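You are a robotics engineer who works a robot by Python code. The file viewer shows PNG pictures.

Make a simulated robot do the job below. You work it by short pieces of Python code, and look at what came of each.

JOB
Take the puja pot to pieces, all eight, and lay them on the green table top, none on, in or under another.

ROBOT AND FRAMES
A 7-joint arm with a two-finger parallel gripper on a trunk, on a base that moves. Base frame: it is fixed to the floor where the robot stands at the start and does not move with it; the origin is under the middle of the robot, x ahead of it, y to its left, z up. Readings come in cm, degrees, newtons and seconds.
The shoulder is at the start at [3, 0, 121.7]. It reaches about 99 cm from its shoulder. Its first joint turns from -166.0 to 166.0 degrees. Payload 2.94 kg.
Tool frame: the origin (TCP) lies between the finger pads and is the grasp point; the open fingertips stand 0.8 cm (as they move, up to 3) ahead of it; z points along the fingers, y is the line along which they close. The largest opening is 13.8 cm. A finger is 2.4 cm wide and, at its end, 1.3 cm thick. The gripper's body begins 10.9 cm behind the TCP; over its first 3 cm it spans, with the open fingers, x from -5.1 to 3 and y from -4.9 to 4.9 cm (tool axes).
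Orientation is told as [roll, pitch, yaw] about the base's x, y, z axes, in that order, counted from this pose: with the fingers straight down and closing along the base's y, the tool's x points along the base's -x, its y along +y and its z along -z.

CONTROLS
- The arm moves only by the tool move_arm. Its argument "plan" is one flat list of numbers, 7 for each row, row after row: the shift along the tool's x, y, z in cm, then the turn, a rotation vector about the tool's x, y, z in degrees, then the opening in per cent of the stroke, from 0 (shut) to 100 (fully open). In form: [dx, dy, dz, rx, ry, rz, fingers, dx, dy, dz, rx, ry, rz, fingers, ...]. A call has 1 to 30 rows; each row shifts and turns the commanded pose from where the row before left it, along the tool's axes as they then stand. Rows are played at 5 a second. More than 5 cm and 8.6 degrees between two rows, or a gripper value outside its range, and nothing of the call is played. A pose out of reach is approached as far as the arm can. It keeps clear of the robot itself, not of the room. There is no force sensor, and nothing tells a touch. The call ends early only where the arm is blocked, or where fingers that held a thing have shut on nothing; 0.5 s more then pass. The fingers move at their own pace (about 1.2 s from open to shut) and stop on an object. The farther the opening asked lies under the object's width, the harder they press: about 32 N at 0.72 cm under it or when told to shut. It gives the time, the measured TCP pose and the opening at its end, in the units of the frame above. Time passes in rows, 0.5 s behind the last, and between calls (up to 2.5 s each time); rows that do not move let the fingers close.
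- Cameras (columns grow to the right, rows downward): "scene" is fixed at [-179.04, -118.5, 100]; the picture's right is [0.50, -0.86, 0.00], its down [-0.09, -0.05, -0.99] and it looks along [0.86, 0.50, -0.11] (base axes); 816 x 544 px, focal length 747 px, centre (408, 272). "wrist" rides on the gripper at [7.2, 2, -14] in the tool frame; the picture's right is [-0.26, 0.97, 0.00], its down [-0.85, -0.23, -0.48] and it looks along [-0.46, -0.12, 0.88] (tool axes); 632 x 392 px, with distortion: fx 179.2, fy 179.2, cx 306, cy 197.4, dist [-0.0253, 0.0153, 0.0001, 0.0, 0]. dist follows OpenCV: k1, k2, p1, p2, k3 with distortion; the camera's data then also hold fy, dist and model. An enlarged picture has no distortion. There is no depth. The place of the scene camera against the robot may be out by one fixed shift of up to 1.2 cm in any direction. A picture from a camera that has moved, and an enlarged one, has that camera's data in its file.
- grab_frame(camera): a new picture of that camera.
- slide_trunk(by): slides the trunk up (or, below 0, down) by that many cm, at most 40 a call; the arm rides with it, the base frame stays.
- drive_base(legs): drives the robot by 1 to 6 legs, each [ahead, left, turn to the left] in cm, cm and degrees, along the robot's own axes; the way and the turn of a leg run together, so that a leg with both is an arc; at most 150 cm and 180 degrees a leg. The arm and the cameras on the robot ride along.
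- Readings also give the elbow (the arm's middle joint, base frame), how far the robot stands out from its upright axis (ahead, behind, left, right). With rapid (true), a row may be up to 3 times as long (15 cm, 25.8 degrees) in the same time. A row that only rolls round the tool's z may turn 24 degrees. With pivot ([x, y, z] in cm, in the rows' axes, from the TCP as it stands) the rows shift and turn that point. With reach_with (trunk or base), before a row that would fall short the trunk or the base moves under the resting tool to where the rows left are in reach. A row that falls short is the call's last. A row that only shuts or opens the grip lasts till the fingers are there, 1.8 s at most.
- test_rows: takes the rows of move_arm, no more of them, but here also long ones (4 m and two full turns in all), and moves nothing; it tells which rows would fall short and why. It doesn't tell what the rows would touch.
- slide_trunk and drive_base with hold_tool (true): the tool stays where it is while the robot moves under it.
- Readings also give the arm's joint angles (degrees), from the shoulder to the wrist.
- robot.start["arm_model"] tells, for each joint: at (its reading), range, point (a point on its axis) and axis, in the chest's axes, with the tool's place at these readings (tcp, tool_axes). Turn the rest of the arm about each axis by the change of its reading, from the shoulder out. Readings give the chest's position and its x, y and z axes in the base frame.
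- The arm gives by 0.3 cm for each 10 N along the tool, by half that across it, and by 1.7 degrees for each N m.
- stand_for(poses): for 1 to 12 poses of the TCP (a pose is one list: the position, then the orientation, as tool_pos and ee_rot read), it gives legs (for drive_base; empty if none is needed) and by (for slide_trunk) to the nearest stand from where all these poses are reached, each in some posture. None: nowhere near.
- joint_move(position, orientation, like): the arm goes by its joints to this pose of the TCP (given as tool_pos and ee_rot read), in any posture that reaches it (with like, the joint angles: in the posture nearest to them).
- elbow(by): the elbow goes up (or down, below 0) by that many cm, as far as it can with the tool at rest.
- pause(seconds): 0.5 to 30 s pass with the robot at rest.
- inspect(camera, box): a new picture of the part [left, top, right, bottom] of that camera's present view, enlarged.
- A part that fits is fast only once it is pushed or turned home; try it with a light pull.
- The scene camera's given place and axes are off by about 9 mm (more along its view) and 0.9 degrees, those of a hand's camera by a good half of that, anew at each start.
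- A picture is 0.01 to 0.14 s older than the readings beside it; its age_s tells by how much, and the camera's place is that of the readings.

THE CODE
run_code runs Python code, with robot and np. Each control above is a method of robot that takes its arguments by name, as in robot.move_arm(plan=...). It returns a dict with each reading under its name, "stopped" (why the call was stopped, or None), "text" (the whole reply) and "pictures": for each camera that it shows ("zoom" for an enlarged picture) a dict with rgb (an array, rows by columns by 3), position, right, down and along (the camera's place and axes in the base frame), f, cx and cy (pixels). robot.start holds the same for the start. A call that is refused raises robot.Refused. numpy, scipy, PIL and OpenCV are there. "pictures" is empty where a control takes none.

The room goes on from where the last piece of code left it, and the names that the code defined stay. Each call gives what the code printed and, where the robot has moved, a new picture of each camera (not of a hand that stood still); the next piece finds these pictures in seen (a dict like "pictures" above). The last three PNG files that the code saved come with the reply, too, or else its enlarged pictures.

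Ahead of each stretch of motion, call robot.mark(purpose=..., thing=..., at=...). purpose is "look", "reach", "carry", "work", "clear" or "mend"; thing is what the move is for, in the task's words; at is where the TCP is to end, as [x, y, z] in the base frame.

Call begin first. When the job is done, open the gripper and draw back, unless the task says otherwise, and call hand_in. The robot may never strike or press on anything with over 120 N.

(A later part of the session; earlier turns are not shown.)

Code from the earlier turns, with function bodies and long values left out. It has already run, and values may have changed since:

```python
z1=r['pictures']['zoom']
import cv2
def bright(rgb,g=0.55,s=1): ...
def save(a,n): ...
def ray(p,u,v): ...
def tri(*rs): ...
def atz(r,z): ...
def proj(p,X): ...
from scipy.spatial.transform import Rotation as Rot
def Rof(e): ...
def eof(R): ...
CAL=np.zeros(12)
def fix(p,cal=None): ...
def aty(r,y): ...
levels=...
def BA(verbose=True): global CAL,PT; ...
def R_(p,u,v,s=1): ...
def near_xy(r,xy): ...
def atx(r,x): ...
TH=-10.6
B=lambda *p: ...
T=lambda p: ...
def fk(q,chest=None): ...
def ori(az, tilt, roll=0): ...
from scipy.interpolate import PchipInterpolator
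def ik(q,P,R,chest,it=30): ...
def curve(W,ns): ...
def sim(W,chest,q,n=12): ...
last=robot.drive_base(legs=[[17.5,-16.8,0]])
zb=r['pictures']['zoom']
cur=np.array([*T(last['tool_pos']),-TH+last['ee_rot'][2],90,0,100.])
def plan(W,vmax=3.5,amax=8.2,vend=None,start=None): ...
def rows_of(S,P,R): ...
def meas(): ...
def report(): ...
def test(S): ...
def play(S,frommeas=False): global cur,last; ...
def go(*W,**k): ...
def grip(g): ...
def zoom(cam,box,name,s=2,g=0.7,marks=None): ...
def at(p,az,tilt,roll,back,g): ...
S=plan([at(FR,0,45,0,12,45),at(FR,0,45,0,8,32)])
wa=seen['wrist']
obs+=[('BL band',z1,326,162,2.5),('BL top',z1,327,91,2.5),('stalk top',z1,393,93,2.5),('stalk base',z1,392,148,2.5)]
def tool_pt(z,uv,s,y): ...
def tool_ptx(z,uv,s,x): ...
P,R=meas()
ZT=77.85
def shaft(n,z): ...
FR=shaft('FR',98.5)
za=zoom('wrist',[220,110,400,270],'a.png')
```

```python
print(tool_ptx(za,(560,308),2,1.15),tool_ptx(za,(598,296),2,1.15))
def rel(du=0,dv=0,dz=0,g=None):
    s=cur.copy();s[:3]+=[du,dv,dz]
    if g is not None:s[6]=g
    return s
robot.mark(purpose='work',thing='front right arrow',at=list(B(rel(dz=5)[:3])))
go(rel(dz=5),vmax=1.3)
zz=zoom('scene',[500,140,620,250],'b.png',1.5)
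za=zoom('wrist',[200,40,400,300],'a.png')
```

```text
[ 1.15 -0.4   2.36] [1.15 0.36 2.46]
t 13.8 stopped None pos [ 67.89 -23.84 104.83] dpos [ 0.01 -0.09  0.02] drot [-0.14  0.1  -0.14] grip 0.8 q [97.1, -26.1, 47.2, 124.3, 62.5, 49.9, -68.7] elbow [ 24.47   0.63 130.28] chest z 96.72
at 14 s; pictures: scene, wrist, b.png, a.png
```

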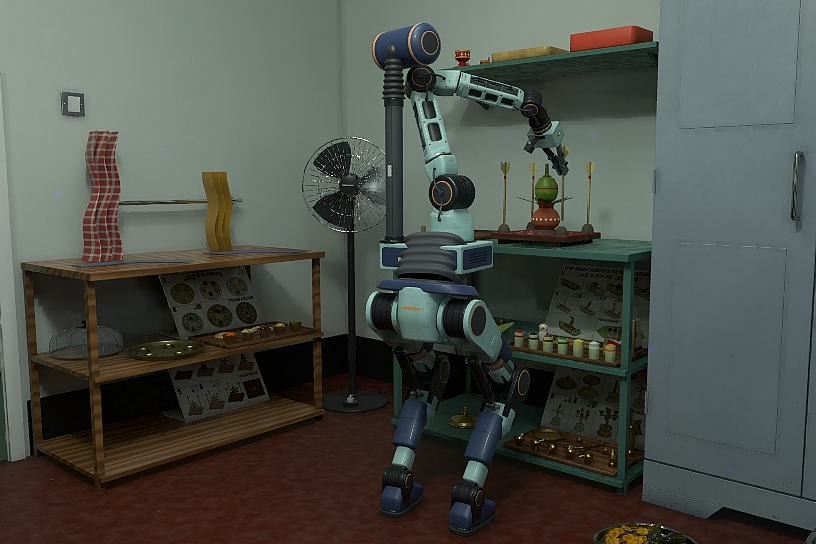

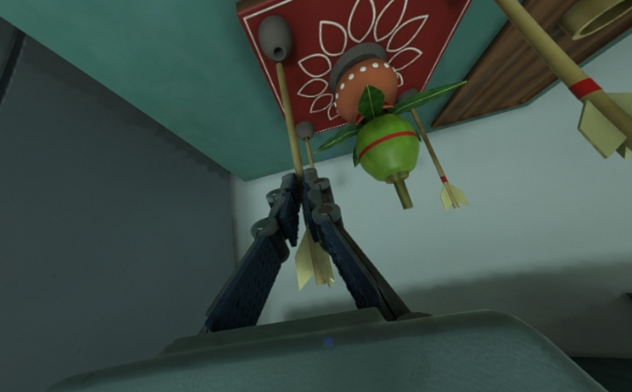

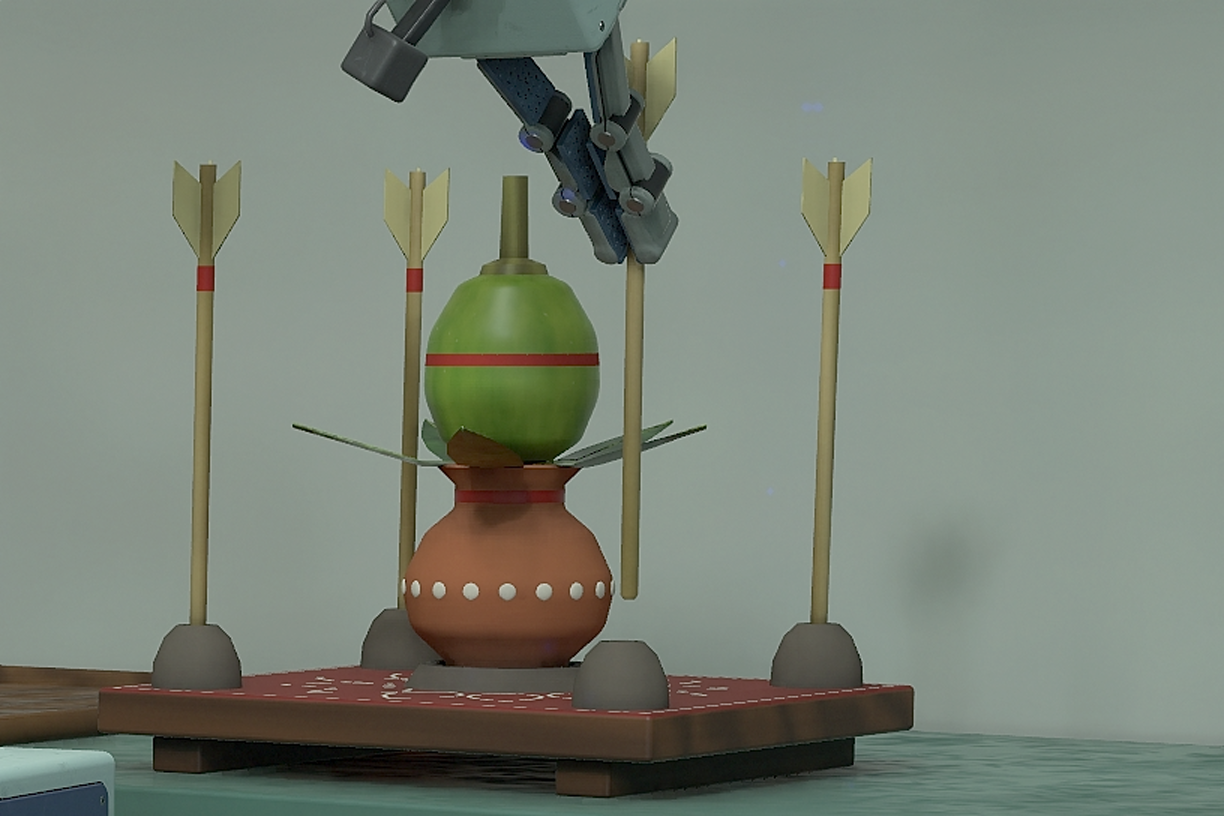

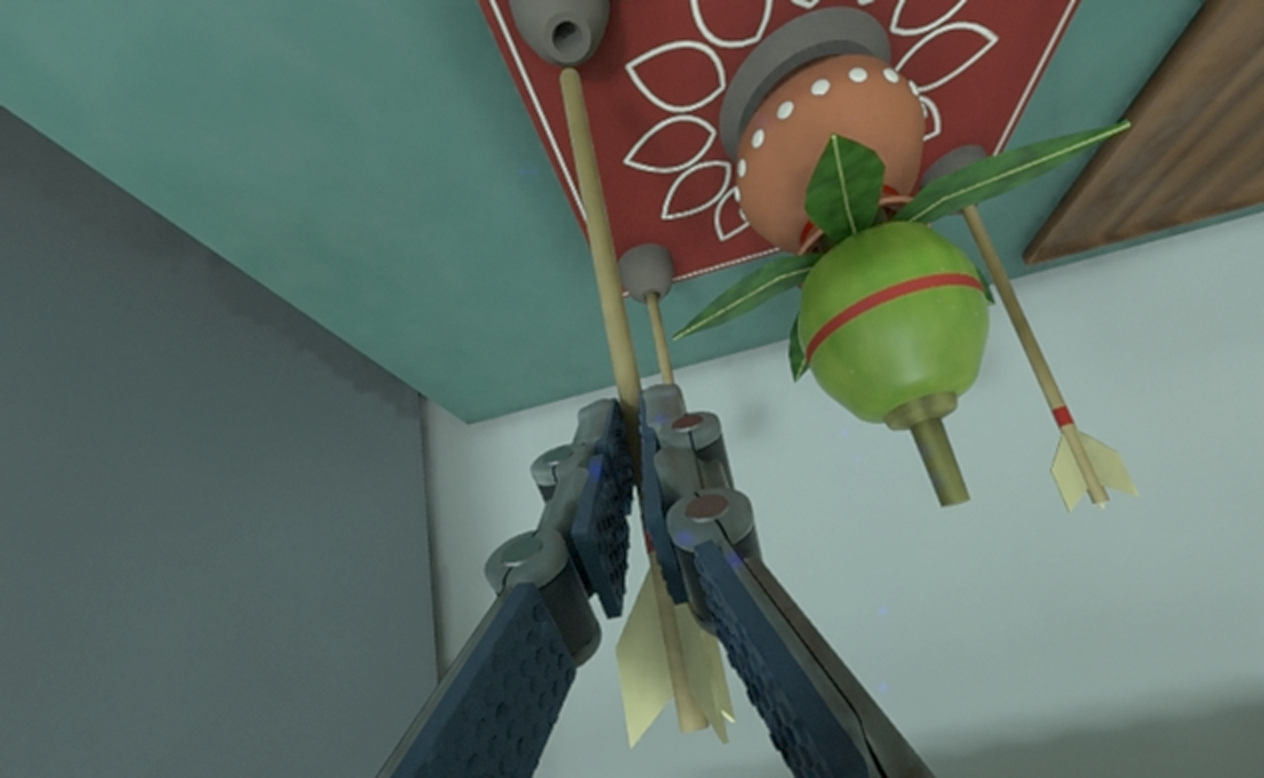

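```python
P,R=meas()
tipW=tri(R_(zz,629,600,1.5),R_(za,569,70,2));topW=tri(R_(zz,640,43,1.5),R_(za,694,729,2));print(tipW,topW)
tipT=R.T@(tipW[0]-P);topT=R.T@(topW[0]-P);print(tipT,topT,np.linalg.norm(tipT-topT))
def inhand(s,pT): return s[:3]+T(ori(*s[3:6])@pT)
L=at([70.5,-44,ZT+1.6],0,46,180,1.85,0)
L4=list(L);L4[2]+=3.5
S=plan([[65,-33,103,0,45,35,0],[65,-43,97,0,45,100,0],[68.5,-44,88,0,46,170,0],L4]);test(S)
for s in S: print(s[:6].round(1),inhand(s,tipT).round(1),inhand(s,topT).round(1))
L=np.array(L);print(inhand(L,tipT),inhand(L,topT),inhand(L,[-1.15,0,2.4]),inhand(L,[-5.1,0,-10.9]))
```

```text
(array([ 64.27, -35.91,  86.8 ]), array([0., 0.])) (array([ 63.76, -36.15, 111.8 ]), array([0.04, 0.04]))
[11.39  0.36 14.1 ] [-5.94  0.03 -3.93] 25.009571188566333
25 rows: every row is in reach
[ 67.6 -24.6 104.7   0.   45.    2.8] [ 69.5 -23.7  86.7] [ 69.  -24.8 111.7]
[ 66.9 -26.2 104.5   0.   45.    8.2] [ 69.  -24.2  86.6] [ 68.3 -27.  111.4]
[ 66.1 -28.5 104.1   0.   45.   16.2] [ 68.4 -24.9  86.5] [ 67.3 -30.1 110.9]
[ 65.4 -30.6 103.7   0.   45.   24.1] [ 68.1 -25.6  86.4] [ 66.5 -33.  110.3]
[ 65.  -32.4 103.2   0.   45.   32.1] [ 68.3 -26.   86.5] [ 65.8 -35.5 109.5]
[ 65.  -34.  102.7   0.   45.   40.1] [ 69.  -26.4  86.7] [ 65.4 -37.8 108.7]
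[ 65.  -35.7 102.1   0.   45.   48.1] [ 69.8 -27.   86.9] [ 65.  -40.1 107.7]
[ 65.  -37.3 101.4   0.   45.   56. ] [ 70.7 -27.6  87.1] [ 64.6 -42.2 106.5]
[ 65.  -38.8 100.7   0.   45.   64. ] [ 71.7 -28.4  87.4] [ 64.1 -44.1 105.3]
[ 65.  -40.2  99.9   0.   45.   72. ] [ 72.7 -29.2  87.7] [ 63.5 -45.8 104. ]
[ 65.  -41.3  99.1   0.   45.   79.9] [ 73.8 -30.1  88. ] [ 63.  -47.2 102.6]
[ 65.  -42.2  98.3   0.   45.   87.9] [ 74.9 -30.9  88.3] [ 62.4 -48.2 101.2]
[ 65.  -42.8  97.4   0.   45.   95.9] [ 76.  -31.5  88.5] [ 61.8 -48.7  99.8]
[ 65.  -43.1  96.6   0.   45.  103.8] [ 77.2 -32.1  88.8] [ 61.3 -48.9  98.4]
[ 65.2 -43.3  95.8   0.   45.1 111.8] [ 78.4 -32.9  89. ] [ 60.8 -48.8  97. ]
[ 65.4 -43.5  95.    0.   45.2 119.8] [ 79.6 -33.8  89.2] [ 60.6 -48.6  95.8]
[ 65.8 -43.6  94.2   0.   45.3 127.7] [ 80.9 -34.8  89.3] [ 60.5 -48.3  94.5]
[ 66.3 -43.7  93.4   0.   45.5 135.7] [ 82.1 -36.   89.2] [ 60.5 -47.9  93.2]
[ 66.8 -43.8  92.4   0.   45.7 143.7] [ 83.3 -37.4  88.9] [ 60.6 -47.4  91.9]
[ 67.3 -43.9  91.3   0.   45.8 151.7] [ 84.4 -38.8  88.3] [ 60.8 -46.8  90.5]
[ 67.8 -44.   90.    0.   45.9 159.6] [ 85.4 -40.3  87.4] [ 61.1 -46.1  89. ]
[ 68.3 -44.   88.5   0.   46.  167.6] [ 86.2 -41.9  86.1] [ 61.5 -45.3  87.3]
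[ 68.8 -44.   86.8   0.   46.  173.9] [ 86.7 -43.1  84.6] [ 61.8 -44.7  85.5]
[ 69.1 -44.   85.1   0.   46.  178. ] [ 87.1 -44.   82.9] [ 62.1 -44.2  83.8]
[ 69.2 -44.   84.3   0.   46.  180. ] [ 87.2 -44.4  82. ] [ 62.2 -44.   83. ]
[ 87.2  -44.36  78.55] [ 62.21 -44.03  79.48] [ 70.05 -44.    78.26] [ 57.97 -44.    85.08]
at 14 s; pictures: scene, wrist
```

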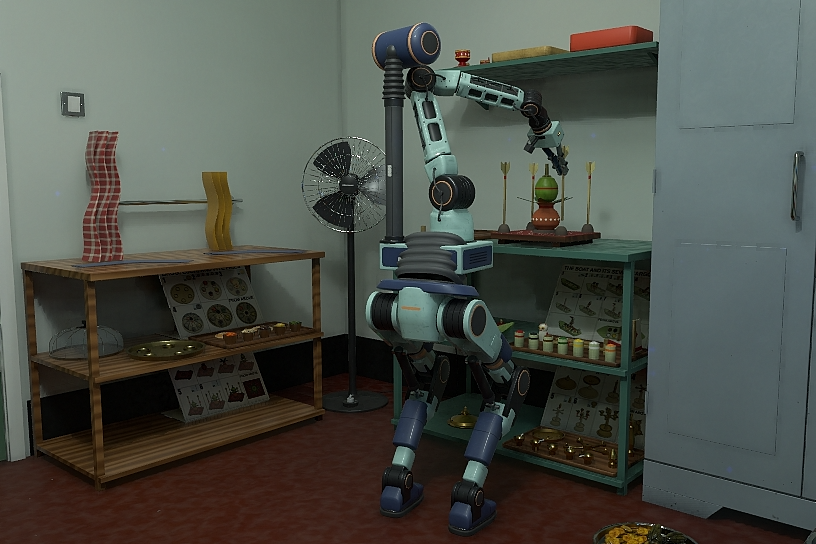

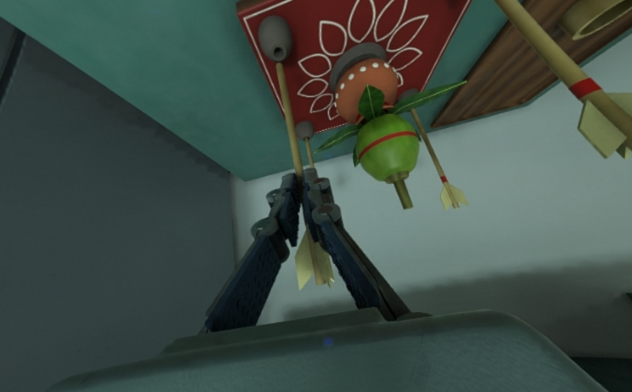

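```python
robot.mark(purpose='carry',thing='front right arrow',at=list(B(L[:3])))
L4[2]=L[2]+2
S=plan([[65,-33,103.5,0,45,35,0],[65,-43,97,0,45,100,0],[68.5,-44,88,0,46,170,0],L4]);play(S)
P,R=meas()
mk=[P+R@tipT,P+R@topT,P+R@[-1.15,.4,2.4]]
zz=zoom('scene',[550,195,670,275],'b.png',1.5,marks=mk+[[m[0],m[1],ZT] for m in mk])
```

```text
t 19.4 stopped None pos [ 69.37 -43.86  82.97] dpos [0.16 0.14 0.19] drot [ 0.15  0.3  -0.36] grip 0.8 q [95.3, 30.6, 43.3, 119.2, 59.4, 14.5, 73.5] elbow [ 27.24 -33.11 126.47] chest z 96.74
at 19 s; pictures: scene, wrist, b.png
```

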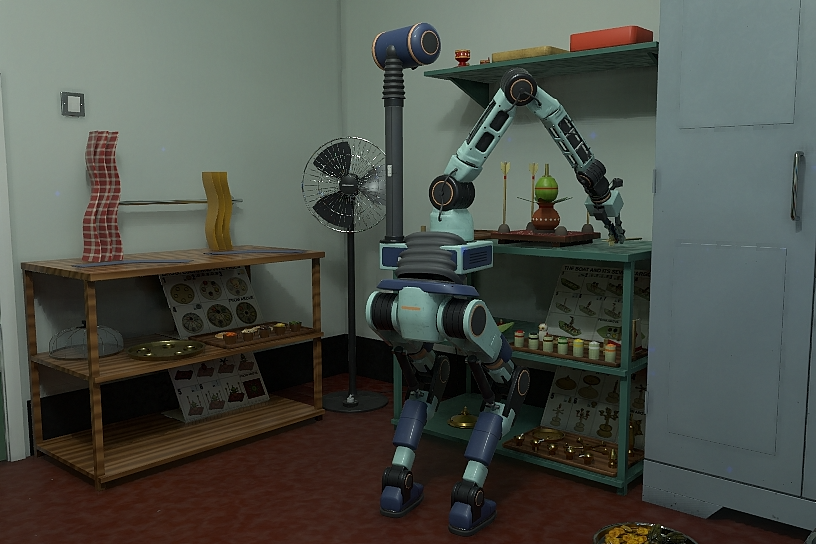

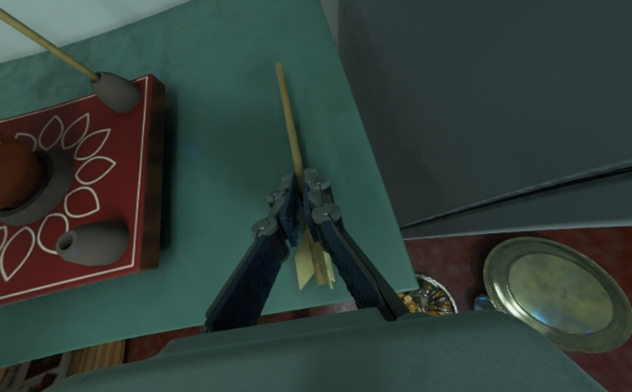

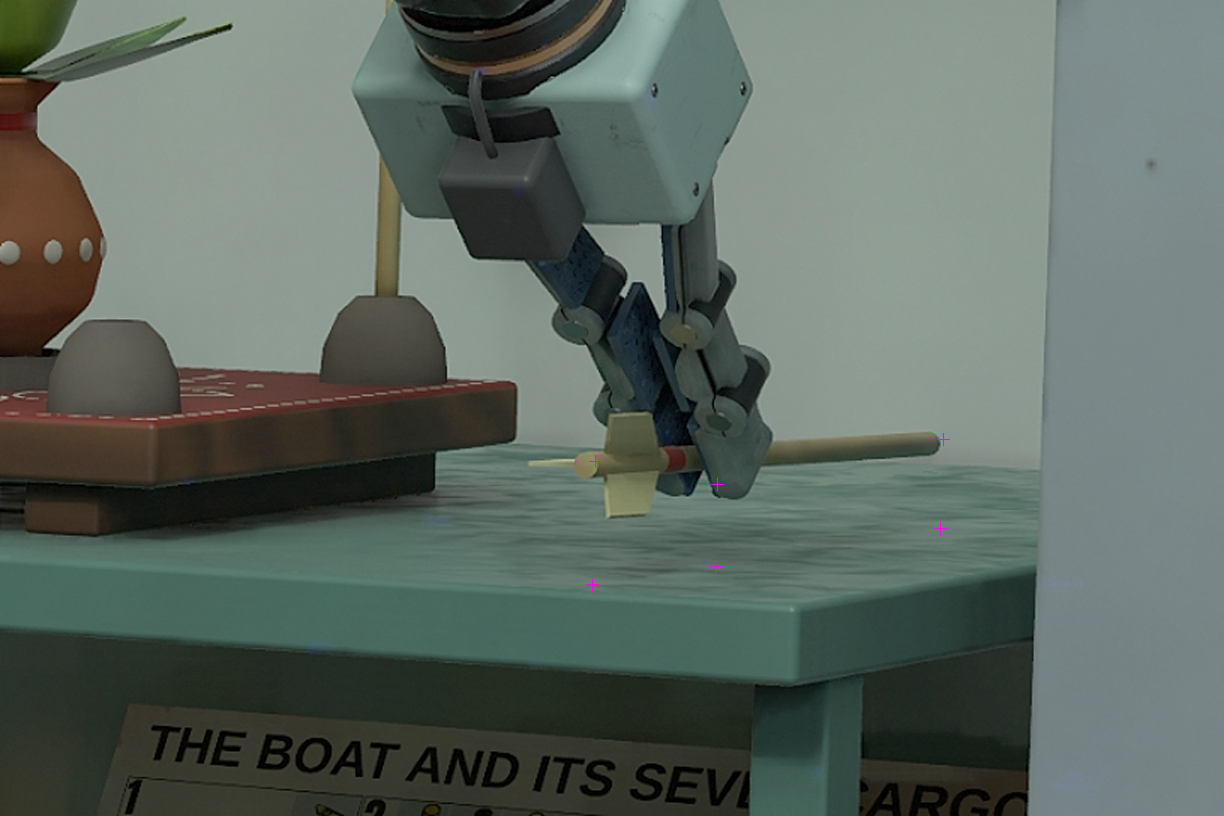

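```python
s=rel(dz=-1.85);s[4]=46.7
go(s,vmax=1.2)
robot.mark(purpose='clear',thing='front right arrow',at=list(B(rel(dz=5)[:3])))
grip(20)
zz=zoom('scene',[550,195,670,275],'b.png',1.5)
BR=shaft('BR',98.5);print(BR)
robot.mark(purpose='reach',thing='rear right arrow',at=list(B(at(BR,0,45,0,1.85,0)[:3])))
S=plan([rel(dz=3.5),[72,-39,97,0,45,105,25],[79,-26,106,0,45,12,30],at(BR,0,45,0,8,30)]);test(S);play(S)
za=zoom('wrist',[200,110,440,330],'a.png',marks=[PT[k] for k in PT if 'tip' not in k and 'table' not in k])
```

```text
t 20.5 stopped None pos [ 69.33 -43.93  81.04] dpos [0.12 0.07 0.11] drot [ 0.04  0.2  -0.15] grip 0.8 q [95.4, 33.7, 43.9, 119.3, 60.0, 11.9, 71.1] elbow [ 27.28 -34.42 125.35] chest z 96.74
t 21.3 stopped None pos [ 69.32 -43.92  81.05] dpos [0.11 0.08 0.12] drot [-0.03  0.2  -0.07] grip 2.74 q [95.5, 33.6, 43.9, 119.3, 60.0, 11.9, 71.1] elbow [ 27.28 -34.42 125.35] chest z 96.74
[ 88.26 -23.57  98.5 ]
26 rows: every row is in reach
t 27.1 stopped None pos [ 82.71 -23.52 104.02] dpos [ 0.11  0.05 -0.14] drot [-0.03 -0.1   0.07] grip 3.96 q [76.5, 12.2, 58.0, 102.8, -2.9, 26.4, -10.5] elbow [ 29.27 -20.16 131.68] chest z 96.76
at 27 s; pictures: scene, wrist, b.png, a.png
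```

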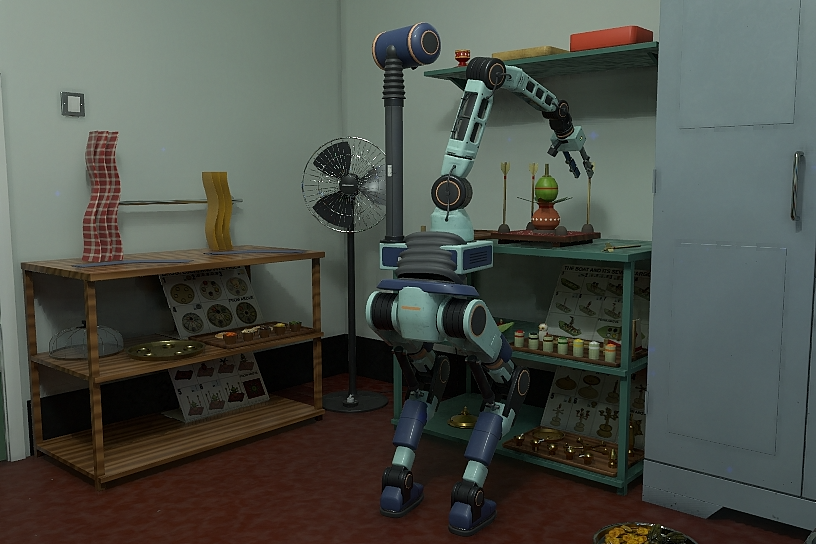

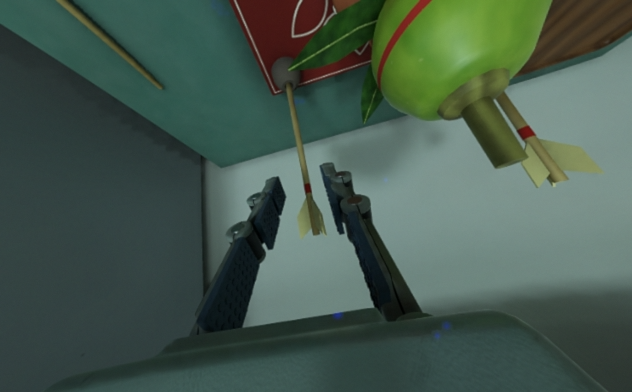

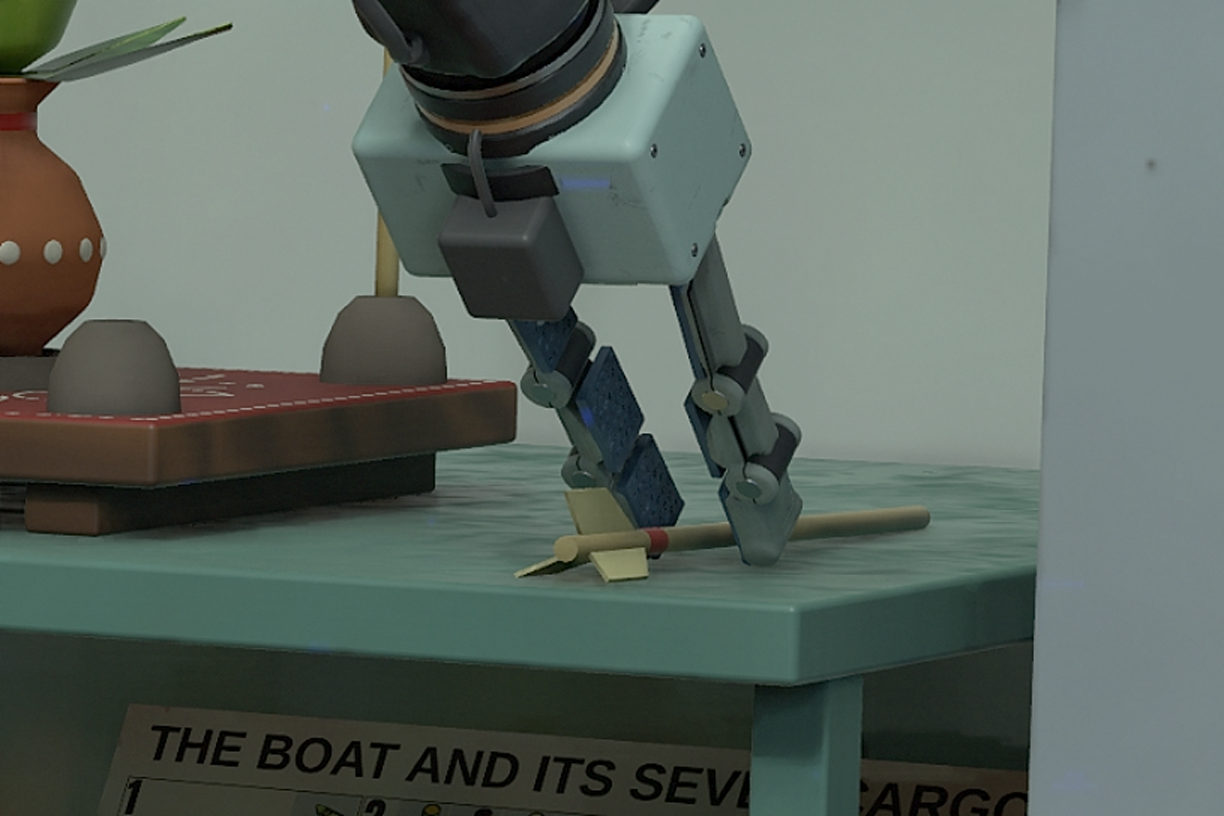

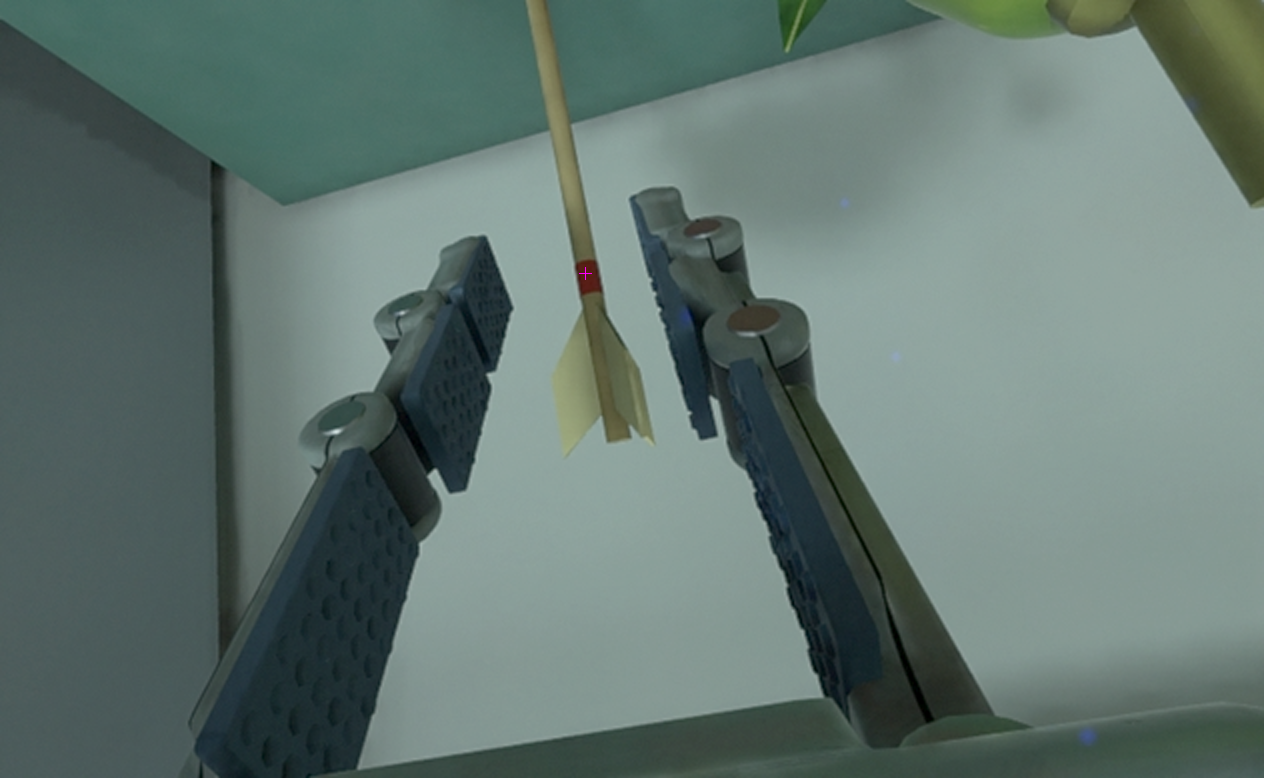

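```python
go(at(BR,0,45,0,1.85,22),vmax=2)
grip(0)
assert 0.5<last['grip_width']<1.1
robot.mark(purpose='work',thing='rear right arrow',at=list(B(rel(dz=5)[:3])))
go(rel(dz=5),vmax=1.6)
zz=zoom('scene',[500,140,620,250],'b.png',1.5)
P,R=meas()
za=zoom('wrist',[200,40,400,300],'a.png',marks=[P+R@tipT,P+R@topT])
L=at([70.5,-36,ZT+1.78],0,46.7,180,1.85,0);L4=list(L);L4[2]+=2
S=plan([[81,-33,104,0,45,35,0],[73,-42,97.5,0,45,100,0],[69.5,-36.6,88,0,46.3,170,0],L4]);test(S)
for s in S[::2]: print(s[:6].round(1),inhand(s,tipT).round(1),inhand(s,topT).round(1))
```

```text
t 28.9 stopped None pos [ 86.82 -23.5   99.75] dpos [-0.13  0.07 -0.06] drot [-0.17  0.2  -0.07] grip 2.99 q [60.8, 20.4, 45.7, 99.1, -15.5, 22.3, -0.2] elbow [ 34.44 -22.7  129.75] chest z 96.76
t 29.7 stopped None pos [ 86.84 -23.47  99.75] dpos [-0.11  0.1  -0.06] drot [-0.27  0.2  -0.07] grip 0.83 q [60.8, 20.5, 45.8, 99.1, -15.4, 22.3, -0.2] elbow [ 34.32 -22.65 129.63] chest z 96.76
t 31.3 stopped None pos [ 86.96 -23.52 104.7 ] dpos [ 0.01  0.04 -0.11] drot [-0.11 -0.   -0.21] grip 0.83 q [62.7, 18.4, 48.3, 93.5, -12.3, 29.5, -2.7] elbow [ 33.13 -22.03 130.29] chest z 96.76
25 rows: every row is in reach
[ 86.4 -24.5 104.8   0.   45.    2.8] [ 88.4 -23.5  86.8] [ 87.8 -24.7 111.8]
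[ 84.  -28.5 104.6   0.   45.   16.4] [ 86.3 -25.   87. ] [ 85.2 -30.2 111.4]
[ 81.4 -32.5 104.1   0.   45.   32.5] [ 84.7 -26.1  87.5] [ 82.1 -35.7 110.4]
[ 79.  -35.6 103.2   0.   45.   48.7] [ 83.9 -26.9  88.1] [ 79.  -40.1 108.8]
[ 76.8 -38.6 101.7   0.   45.   64.8] [ 83.5 -28.1  88.5] [ 75.8 -44.  106.3]
[ 74.8 -40.9  99.8   0.   45.   80.9] [ 83.7 -29.6  88.8] [ 72.7 -46.7 103.3]
[ 73.2 -42.   97.8   0.   45.   97.1] [ 84.4 -30.7  89.1] [ 69.9 -47.9 100.1]
[ 72.1 -41.6  96.1   0.   45.1 113.2] [ 85.5 -31.3  89.5] [ 67.7 -47.1  97.3]
[ 71.2 -40.4  94.5   0.   45.3 129.4] [ 86.5 -31.9  89.8] [ 65.8 -45.   94.7]
[ 70.4 -38.8  92.6   0.   45.6 145.5] [ 87.1 -32.7  89.2] [ 64.2 -42.2  92. ]
[ 69.8 -37.2  89.9   0.   46.1 161.6] [ 87.4 -34.   87.4] [ 63.  -39.1  88.9]
[ 69.3 -36.3  85.6   0.   46.5 175.5] [ 87.3 -35.7  83.2] [ 62.3 -36.8  84.4]
[ 69.2 -36.   83.    0.   46.7 180. ] [ 87.2 -36.4  80.5] [ 62.2 -36.   81.8]
at 31 s; pictures: scene, wrist, b.png, a.png
```

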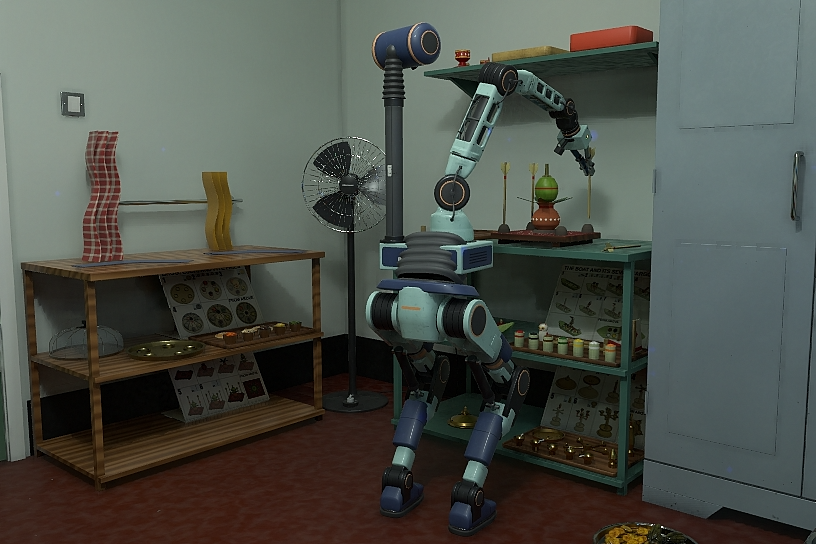

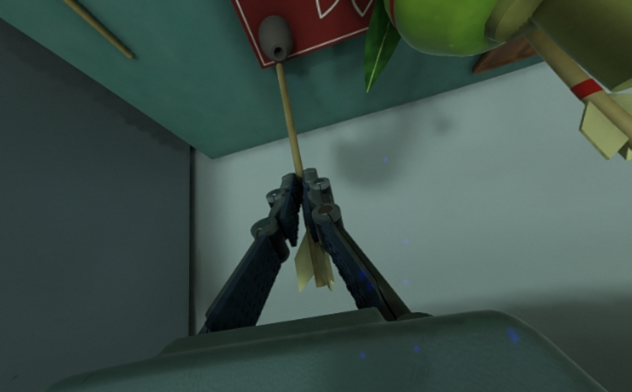

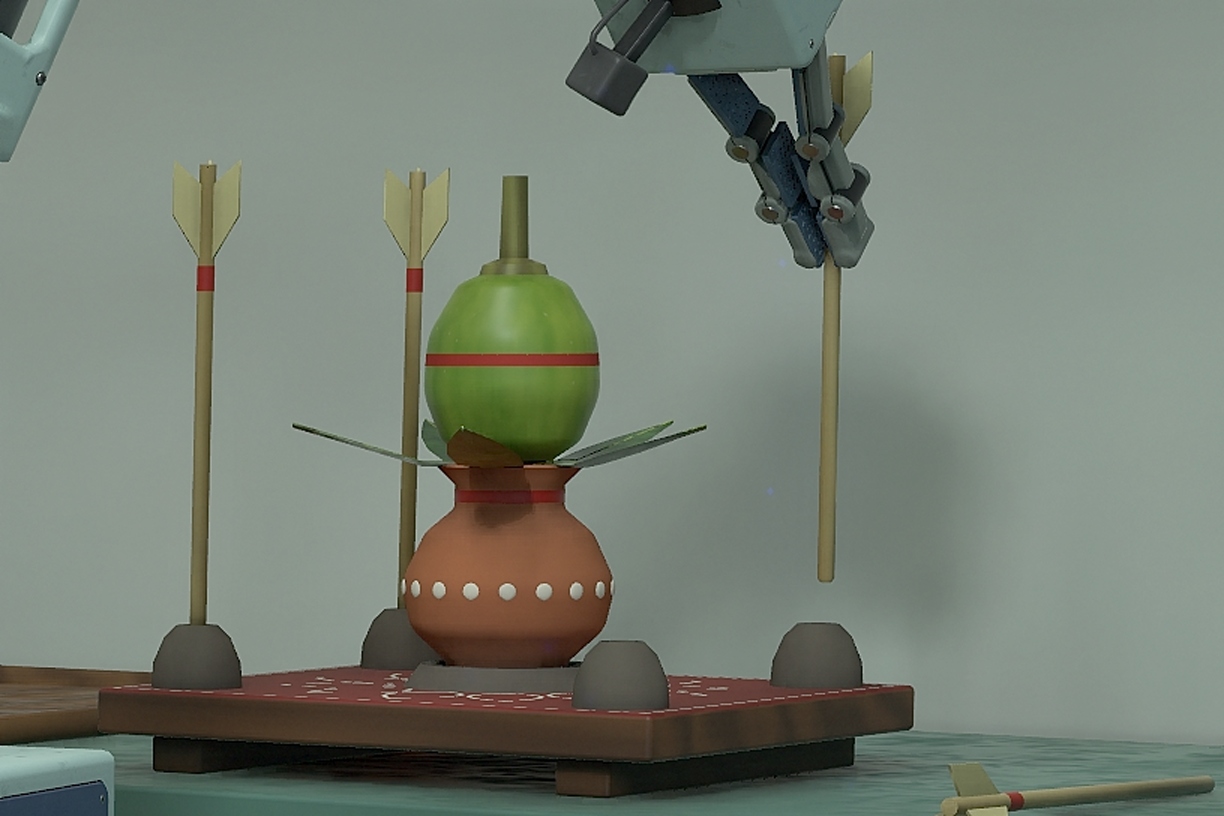

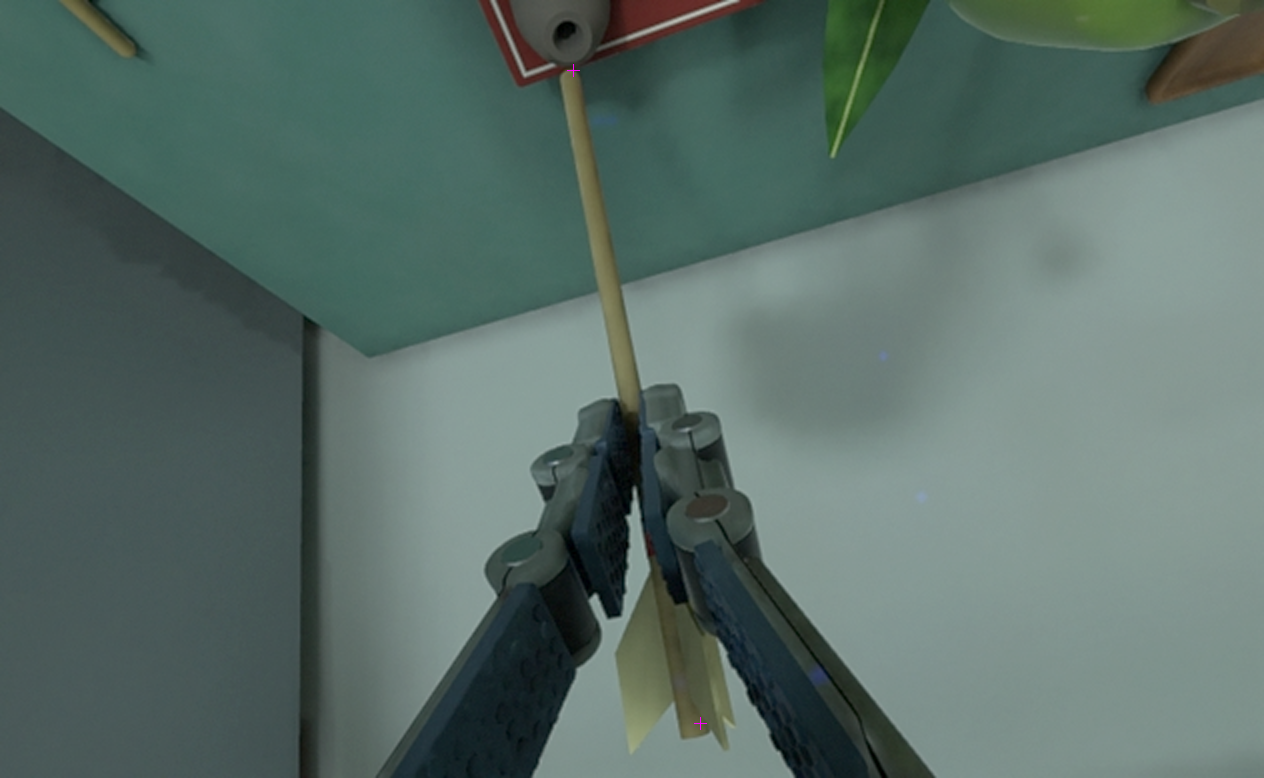

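```python
def lay(W,L):
    L4=list(L);L4[2]+=2.2
    S=list(plan(W+[L4]))[:-1]
    for h in (2.0,1.0,.35,0): s=np.array(L,float);s[2]+=h;S.append(s)
    return np.array(S)
L=at([70.5,-38,ZT+1.8],0,46.7,180,1.85,0)
robot.mark(purpose='carry',thing='rear right arrow',at=list(B(L[:3])))
S=lay([[81,-33,104,0,45,35,0],[73,-42,97.5,0,45,100,0],[69.5,-38.4,88,0,46.3,170,0]],L);test(S);play(S)
robot.mark(purpose='clear',thing='rear right arrow',at=list(B(rel(dz=5)[:3])))
grip(20)
zz=zoom('scene',[550,195,670,275],'b.png',1.5)
FL=shaft('FL',98.5);print(FL)
robot.mark(purpose='reach',thing='front left arrow',at=list(B(at(FL,0,45,0,1.85,0)[:3])))
S=plan([rel(dz=3.5),[65,-30,98,0,45,115,25],[62,-7,105,0,45,25,30],at(FL,0,45,0,8,30)]);test(S);play(S)
za=zoom('wrist',[200,110,440,330],'a.png',marks=[PT[k] for k in PT if 'tip' not in k and 'table' not in k])
```

```text
28 rows: every row is in reach
t 37.3 stopped None pos [ 69.3  -37.93  81.08] dpos [0.07 0.07 0.08] drot [ 0.1 -0.2  0. ] grip 0.83 q [102.7, 36.1, 59.3, 127.2, 77.4, -0.1, 55.1] elbow [ 25.31 -35.66 124.79] chest z 96.74
t 37.8 stopped None pos [ 69.3  -37.92  81.08] dpos [0.07 0.08 0.08] drot [ 0.1 -0.2  0. ] grip 2.76 q [102.7, 36.1, 59.3, 127.2, 77.4, -0.1, 55.2] elbow [ 25.31 -35.66 124.79] chest z 96.73
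[69.25 -0.68 98.5 ]
26 rows: every row is in reach
t 43.5 stopped None pos [ 63.54  -0.79 104.21] dpos [-0.06 -0.1   0.05] drot [ 0.2  0.1 -0. ] grip 3.97 q [73.2, -54.2, 49.5, 129.4, 61.1, 52.6, -33.8] elbow [ 12.11  13.11 119.28] chest z 96.66
at 43 s; pictures: scene, wrist, b.png, a.png
```

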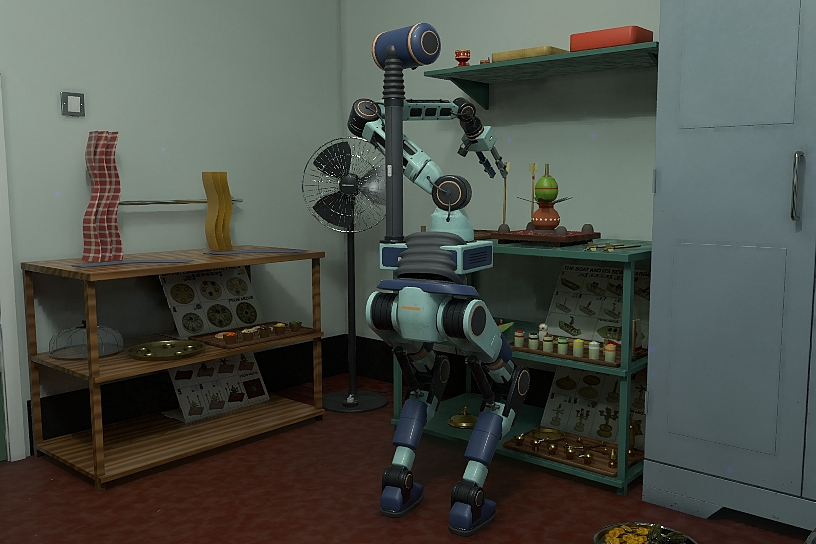

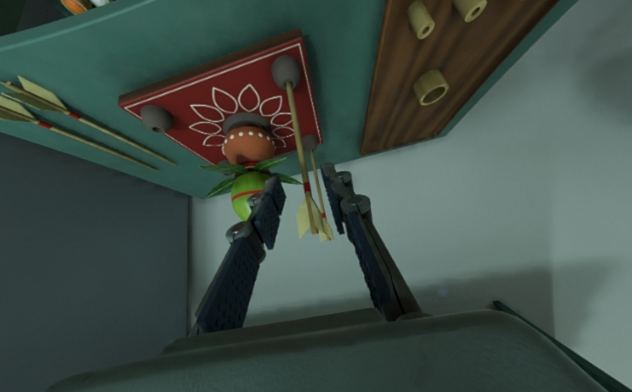

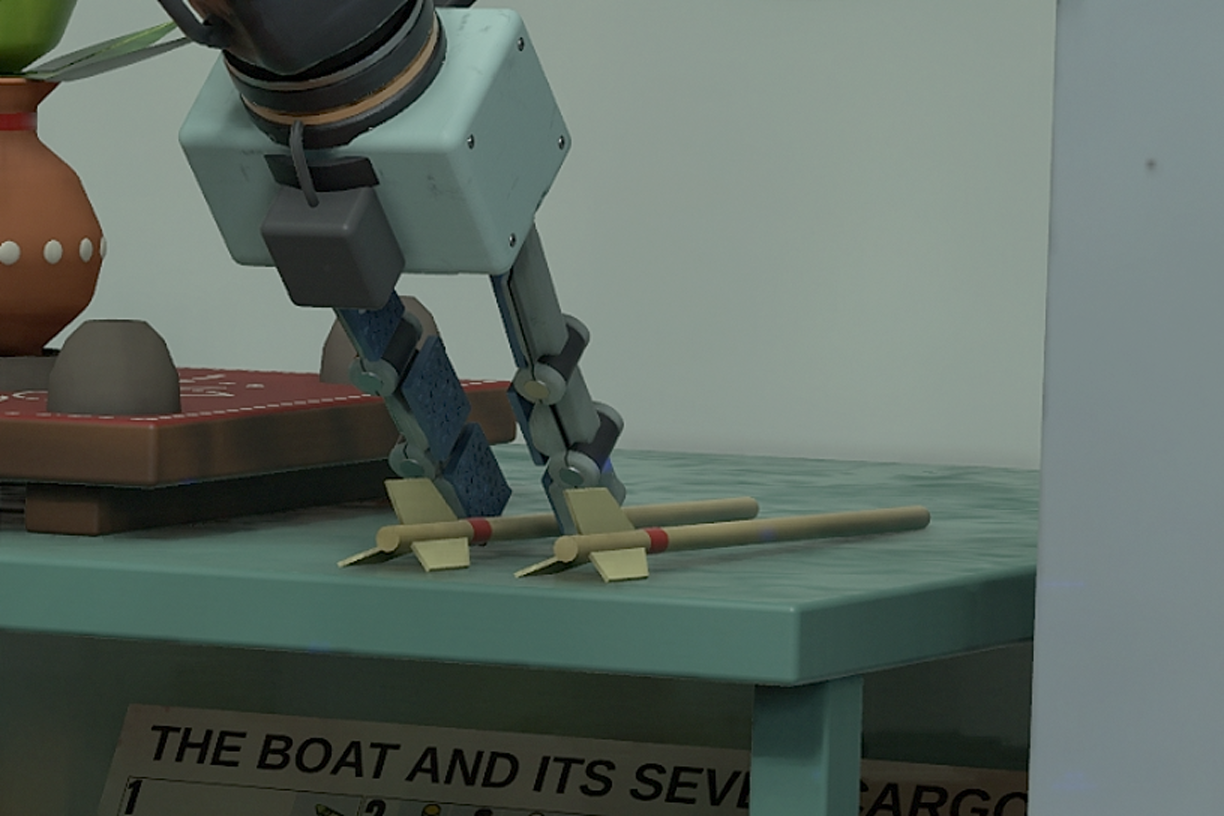

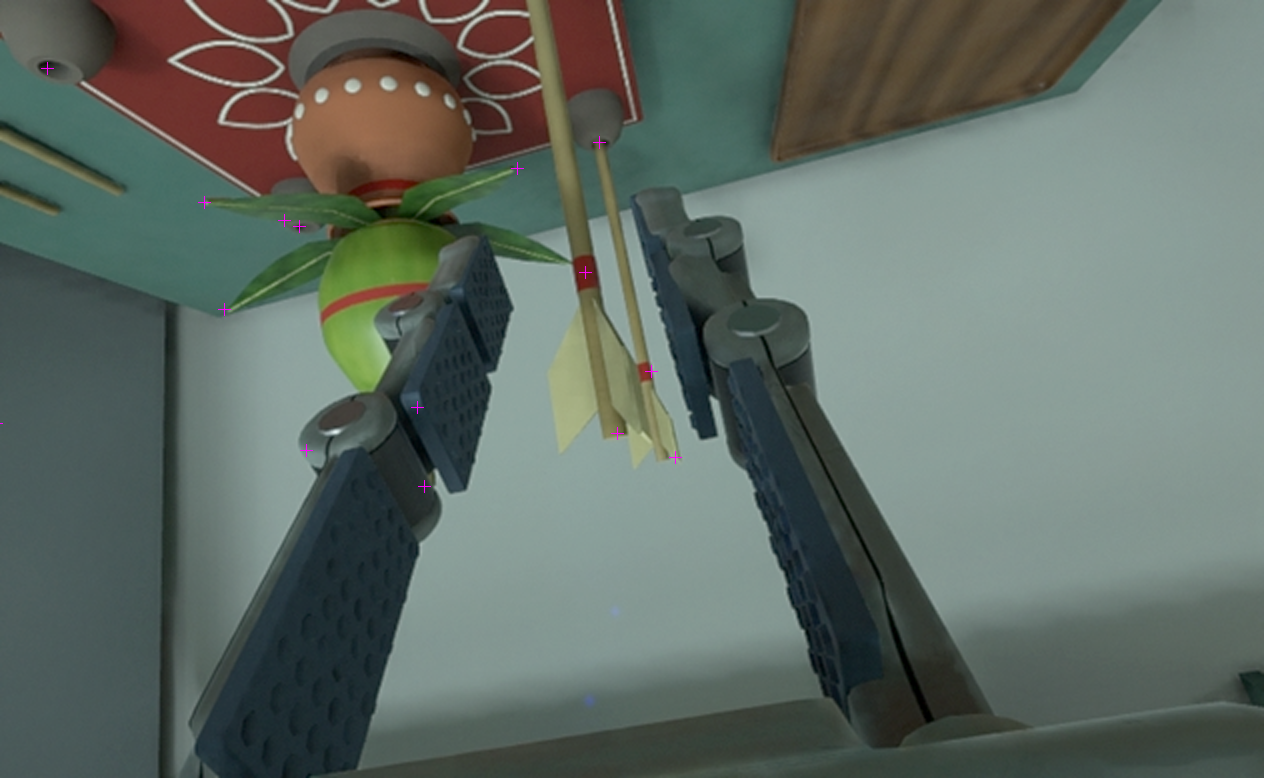

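```python
wa=seen['wrist']
for n,uv in {'FL band':(585,272),'BL band':(645,372),'BL top':(662,458),'BL hole':(602,143),'leaf F':(207,201),'leaf L':(517,168),'leaf R':(226,312)}.items(): obs.append((n,za,uv[0]/2,uv[1]/2,2.0))
BA(False)
for k in ('FL band','BL band','BL top','BL hole'):print(k,T(PT[k]))
print('tray',T(atz(R_(za,773,158,2),ZT+1.3)),T(atz(R_(za,797,0,2),ZT+1.3)),T(atz(R_(wa,385,2),ZT+1.3)),'board',T(atz(R_(za,642,120,2),ZT+4)),T(atz(R_(wa,303,37),ZT+4)))
FL=shaft('FL',98.5)
go(at(FL,0,45,0,1.85,22),vmax=2)
grip(0)
assert 0.5<last['grip_width']<1.1
robot.mark(purpose='work',thing='front left arrow',at=list(B(rel(dz=5)[:3])))
go(rel(dz=5),vmax=1.6)
zz=zoom('scene',[480,140,600,250],'b.png',1.5)
P,R=meas()
za=zoom('wrist',[200,40,400,300],'a.png',marks=[P+R@tipT,P+R@topT])
L=at([70.5,-32.4,ZT+1.8],0,46.7,180,1.85,0)
S=lay([[61,-11,104,0,45,25,0],[60,-26,101,0,45,75,0],[63,-34,95.5,0,45.3,130,0],[68.3,-32.9,88.5,0,46.3,172,0]],L);test(S)
for s in S[::1]: print(s[:6].round(1),inhand(s,tipT).round(1),inhand(s,.6*tipT+.4*topT).round(1))
```

```text
FL band [ 69.11  -0.8  101.5 ]
BL band [ 88.25  -0.58 101.5 ]
BL top [ 88.01  -0.78 106.85]
BL hole [88.49 -0.06 84.93]
tray [109.33  15.75  79.15] [87.28 15.21 79.15] [67.4  14.97 79.15] board [91.98  3.29 81.85] [66.22  3.2  81.85]
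t 45.2 stopped None pos [67.84 -0.67 99.81] dpos [-0.07  0.03  0.  ] drot [ 0.01 -0.2   0.21] grip 2.97 q [79.5, -49.3, 61.5, 130.1, 69.4, 42.9, -39.2] elbow [ 15.85  12.62 121.28] chest z 96.74
t 46.0 stopped None pos [67.82 -0.62 99.81] dpos [-0.09  0.07  0.  ] drot [-0.27  0.   -0.07] grip 0.78 q [79.5, -49.1, 61.5, 129.9, 69.2, 43.1, -39.4] elbow [ 16.3   12.58 121.52] chest z 96.74
t 47.5 stopped None pos [ 67.87  -0.72 104.74] dpos [-0.04 -0.02 -0.07] drot [-0.11 -0.   -0.21] grip 0.78 q [79.9, -49.5, 55.9, 123.7, 62.5, 50.1, -34.4] elbow [ 16.3   12.58 121.52] chest z 96.72
29 rows: every row is in reach
[ 67.1  -1.6 104.8   0.   45.    2. ] [69.1 -0.9 86.8] [68.9 -1.2 96.7]
[ 65.6  -3.4 104.7   0.   45.    5.9] [67.6 -1.8 86.7] [67.4 -2.7 96.7]
[ 63.4  -6.  104.5   0.   45.   12.1] [65.6 -3.3 86.7] [65.3 -4.9 96.6]
[ 61.6  -8.9 104.2   0.   45.   19.4] [64.1 -4.8 86.7] [63.6 -7.2 96.4]
[ 60.9 -11.9 103.9   0.   45.   27.4] [63.8 -6.3 86.9] [63.  -9.6 96.3]
[ 60.6 -14.7 103.5   0.   45.   35.5] [64.2 -7.8 87.1] [ 63.  -11.9  96.2]
[ 60.4 -17.4 103.1   0.   45.   43.5] [64.7 -9.3 87.5] [ 63.1 -14.2  96. ]
[ 60.2 -20.  102.6   0.   45.   51.6] [ 65.4 -10.8  87.8] [ 63.2 -16.3  95.9]
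[ 60.1 -22.3 102.1   0.   45.   59.6] [ 66.2 -12.3  88.3] [ 63.5 -18.3  95.8]
[ 60.  -24.4 101.5   0.   45.   67.6] [ 67.2 -13.7  88.7] [ 63.8 -20.2  95.6]
[ 60.  -26.1 100.9   0.   45.   75.7] [ 68.2 -15.   89.2] [ 64.2 -21.8  95.5]
[ 60.1 -27.8 100.3   0.   45.   83.7] [ 69.5 -16.4  89.7] [ 64.8 -23.3  95.3]
[ 60.4 -29.4  99.6   0.   45.   91.8] [ 70.9 -18.   90.1] [ 65.5 -24.9  95. ]
[ 60.8 -30.9  98.9   0.   45.1  99.8] [ 72.4 -19.7  90.5] [ 66.4 -26.5  94.7]
[ 61.3 -32.2  98.1   0.   45.1 107.9] [ 74.  -21.5  90.8] [ 67.3 -28.   94.3]
[ 61.9 -33.2  97.2   0.   45.2 115.9] [ 75.6 -23.1  90.9] [ 68.3 -29.3  93.8]
[ 62.5 -33.8  96.2   0.   45.2 123.9] [ 77.2 -24.6  90.9] [ 69.3 -30.3  93.2]
[ 63.2 -34.   95.3   0.   45.3 132. ] [ 78.7 -25.8  90.8] [ 70.2 -30.8  92.6]
[ 64.  -33.9  94.3   0.   45.4 140. ] [ 80.3 -26.9  90.5] [ 71.4 -31.2  91.9]
[ 65.  -33.7  93.3   0.   45.6 148.1] [ 81.9 -28.   90.1] [ 72.6 -31.6  91.1]
[ 66.1 -33.5  92.1   0.   45.8 156.1] [ 83.5 -29.2  89.4] [ 73.9 -31.9  90.1]
[ 67.3 -33.2  90.6   0.   46.  164.1] [ 85.  -30.5  88.2] [ 75.2 -32.2  88.7]
[ 68.3 -32.9  88.4   0.   46.3 172.2] [ 86.3 -31.7  86.1] [ 76.3 -32.5  86.5]
[ 68.9 -32.6  85.8   0.   46.5 176.8] [ 86.8 -32.4  83.4] [ 76.9 -32.6  83.9]
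[ 69.1 -32.5  84.    0.   46.6 179. ] [ 87.1 -32.6  81.6] [ 77.1 -32.6  82.1]
[ 69.2 -32.4  83.    0.   46.7 180. ] [ 87.2 -32.8  80.5] [ 77.2 -32.6  81. ]
[ 69.2 -32.4  82.    0.   46.7 180. ] [ 87.2 -32.8  79.5] [ 77.2 -32.6  80. ]
[ 69.2 -32.4  81.3   0.   46.7 180. ] [ 87.2 -32.8  78.9] [ 77.2 -32.6  79.4]
[ 69.2 -32.4  81.    0.   46.7 180. ] [ 87.2 -32.8  78.5] [ 77.2 -32.6  79. ]
at 48 s; pictures: scene, wrist, b.png, a.png
```

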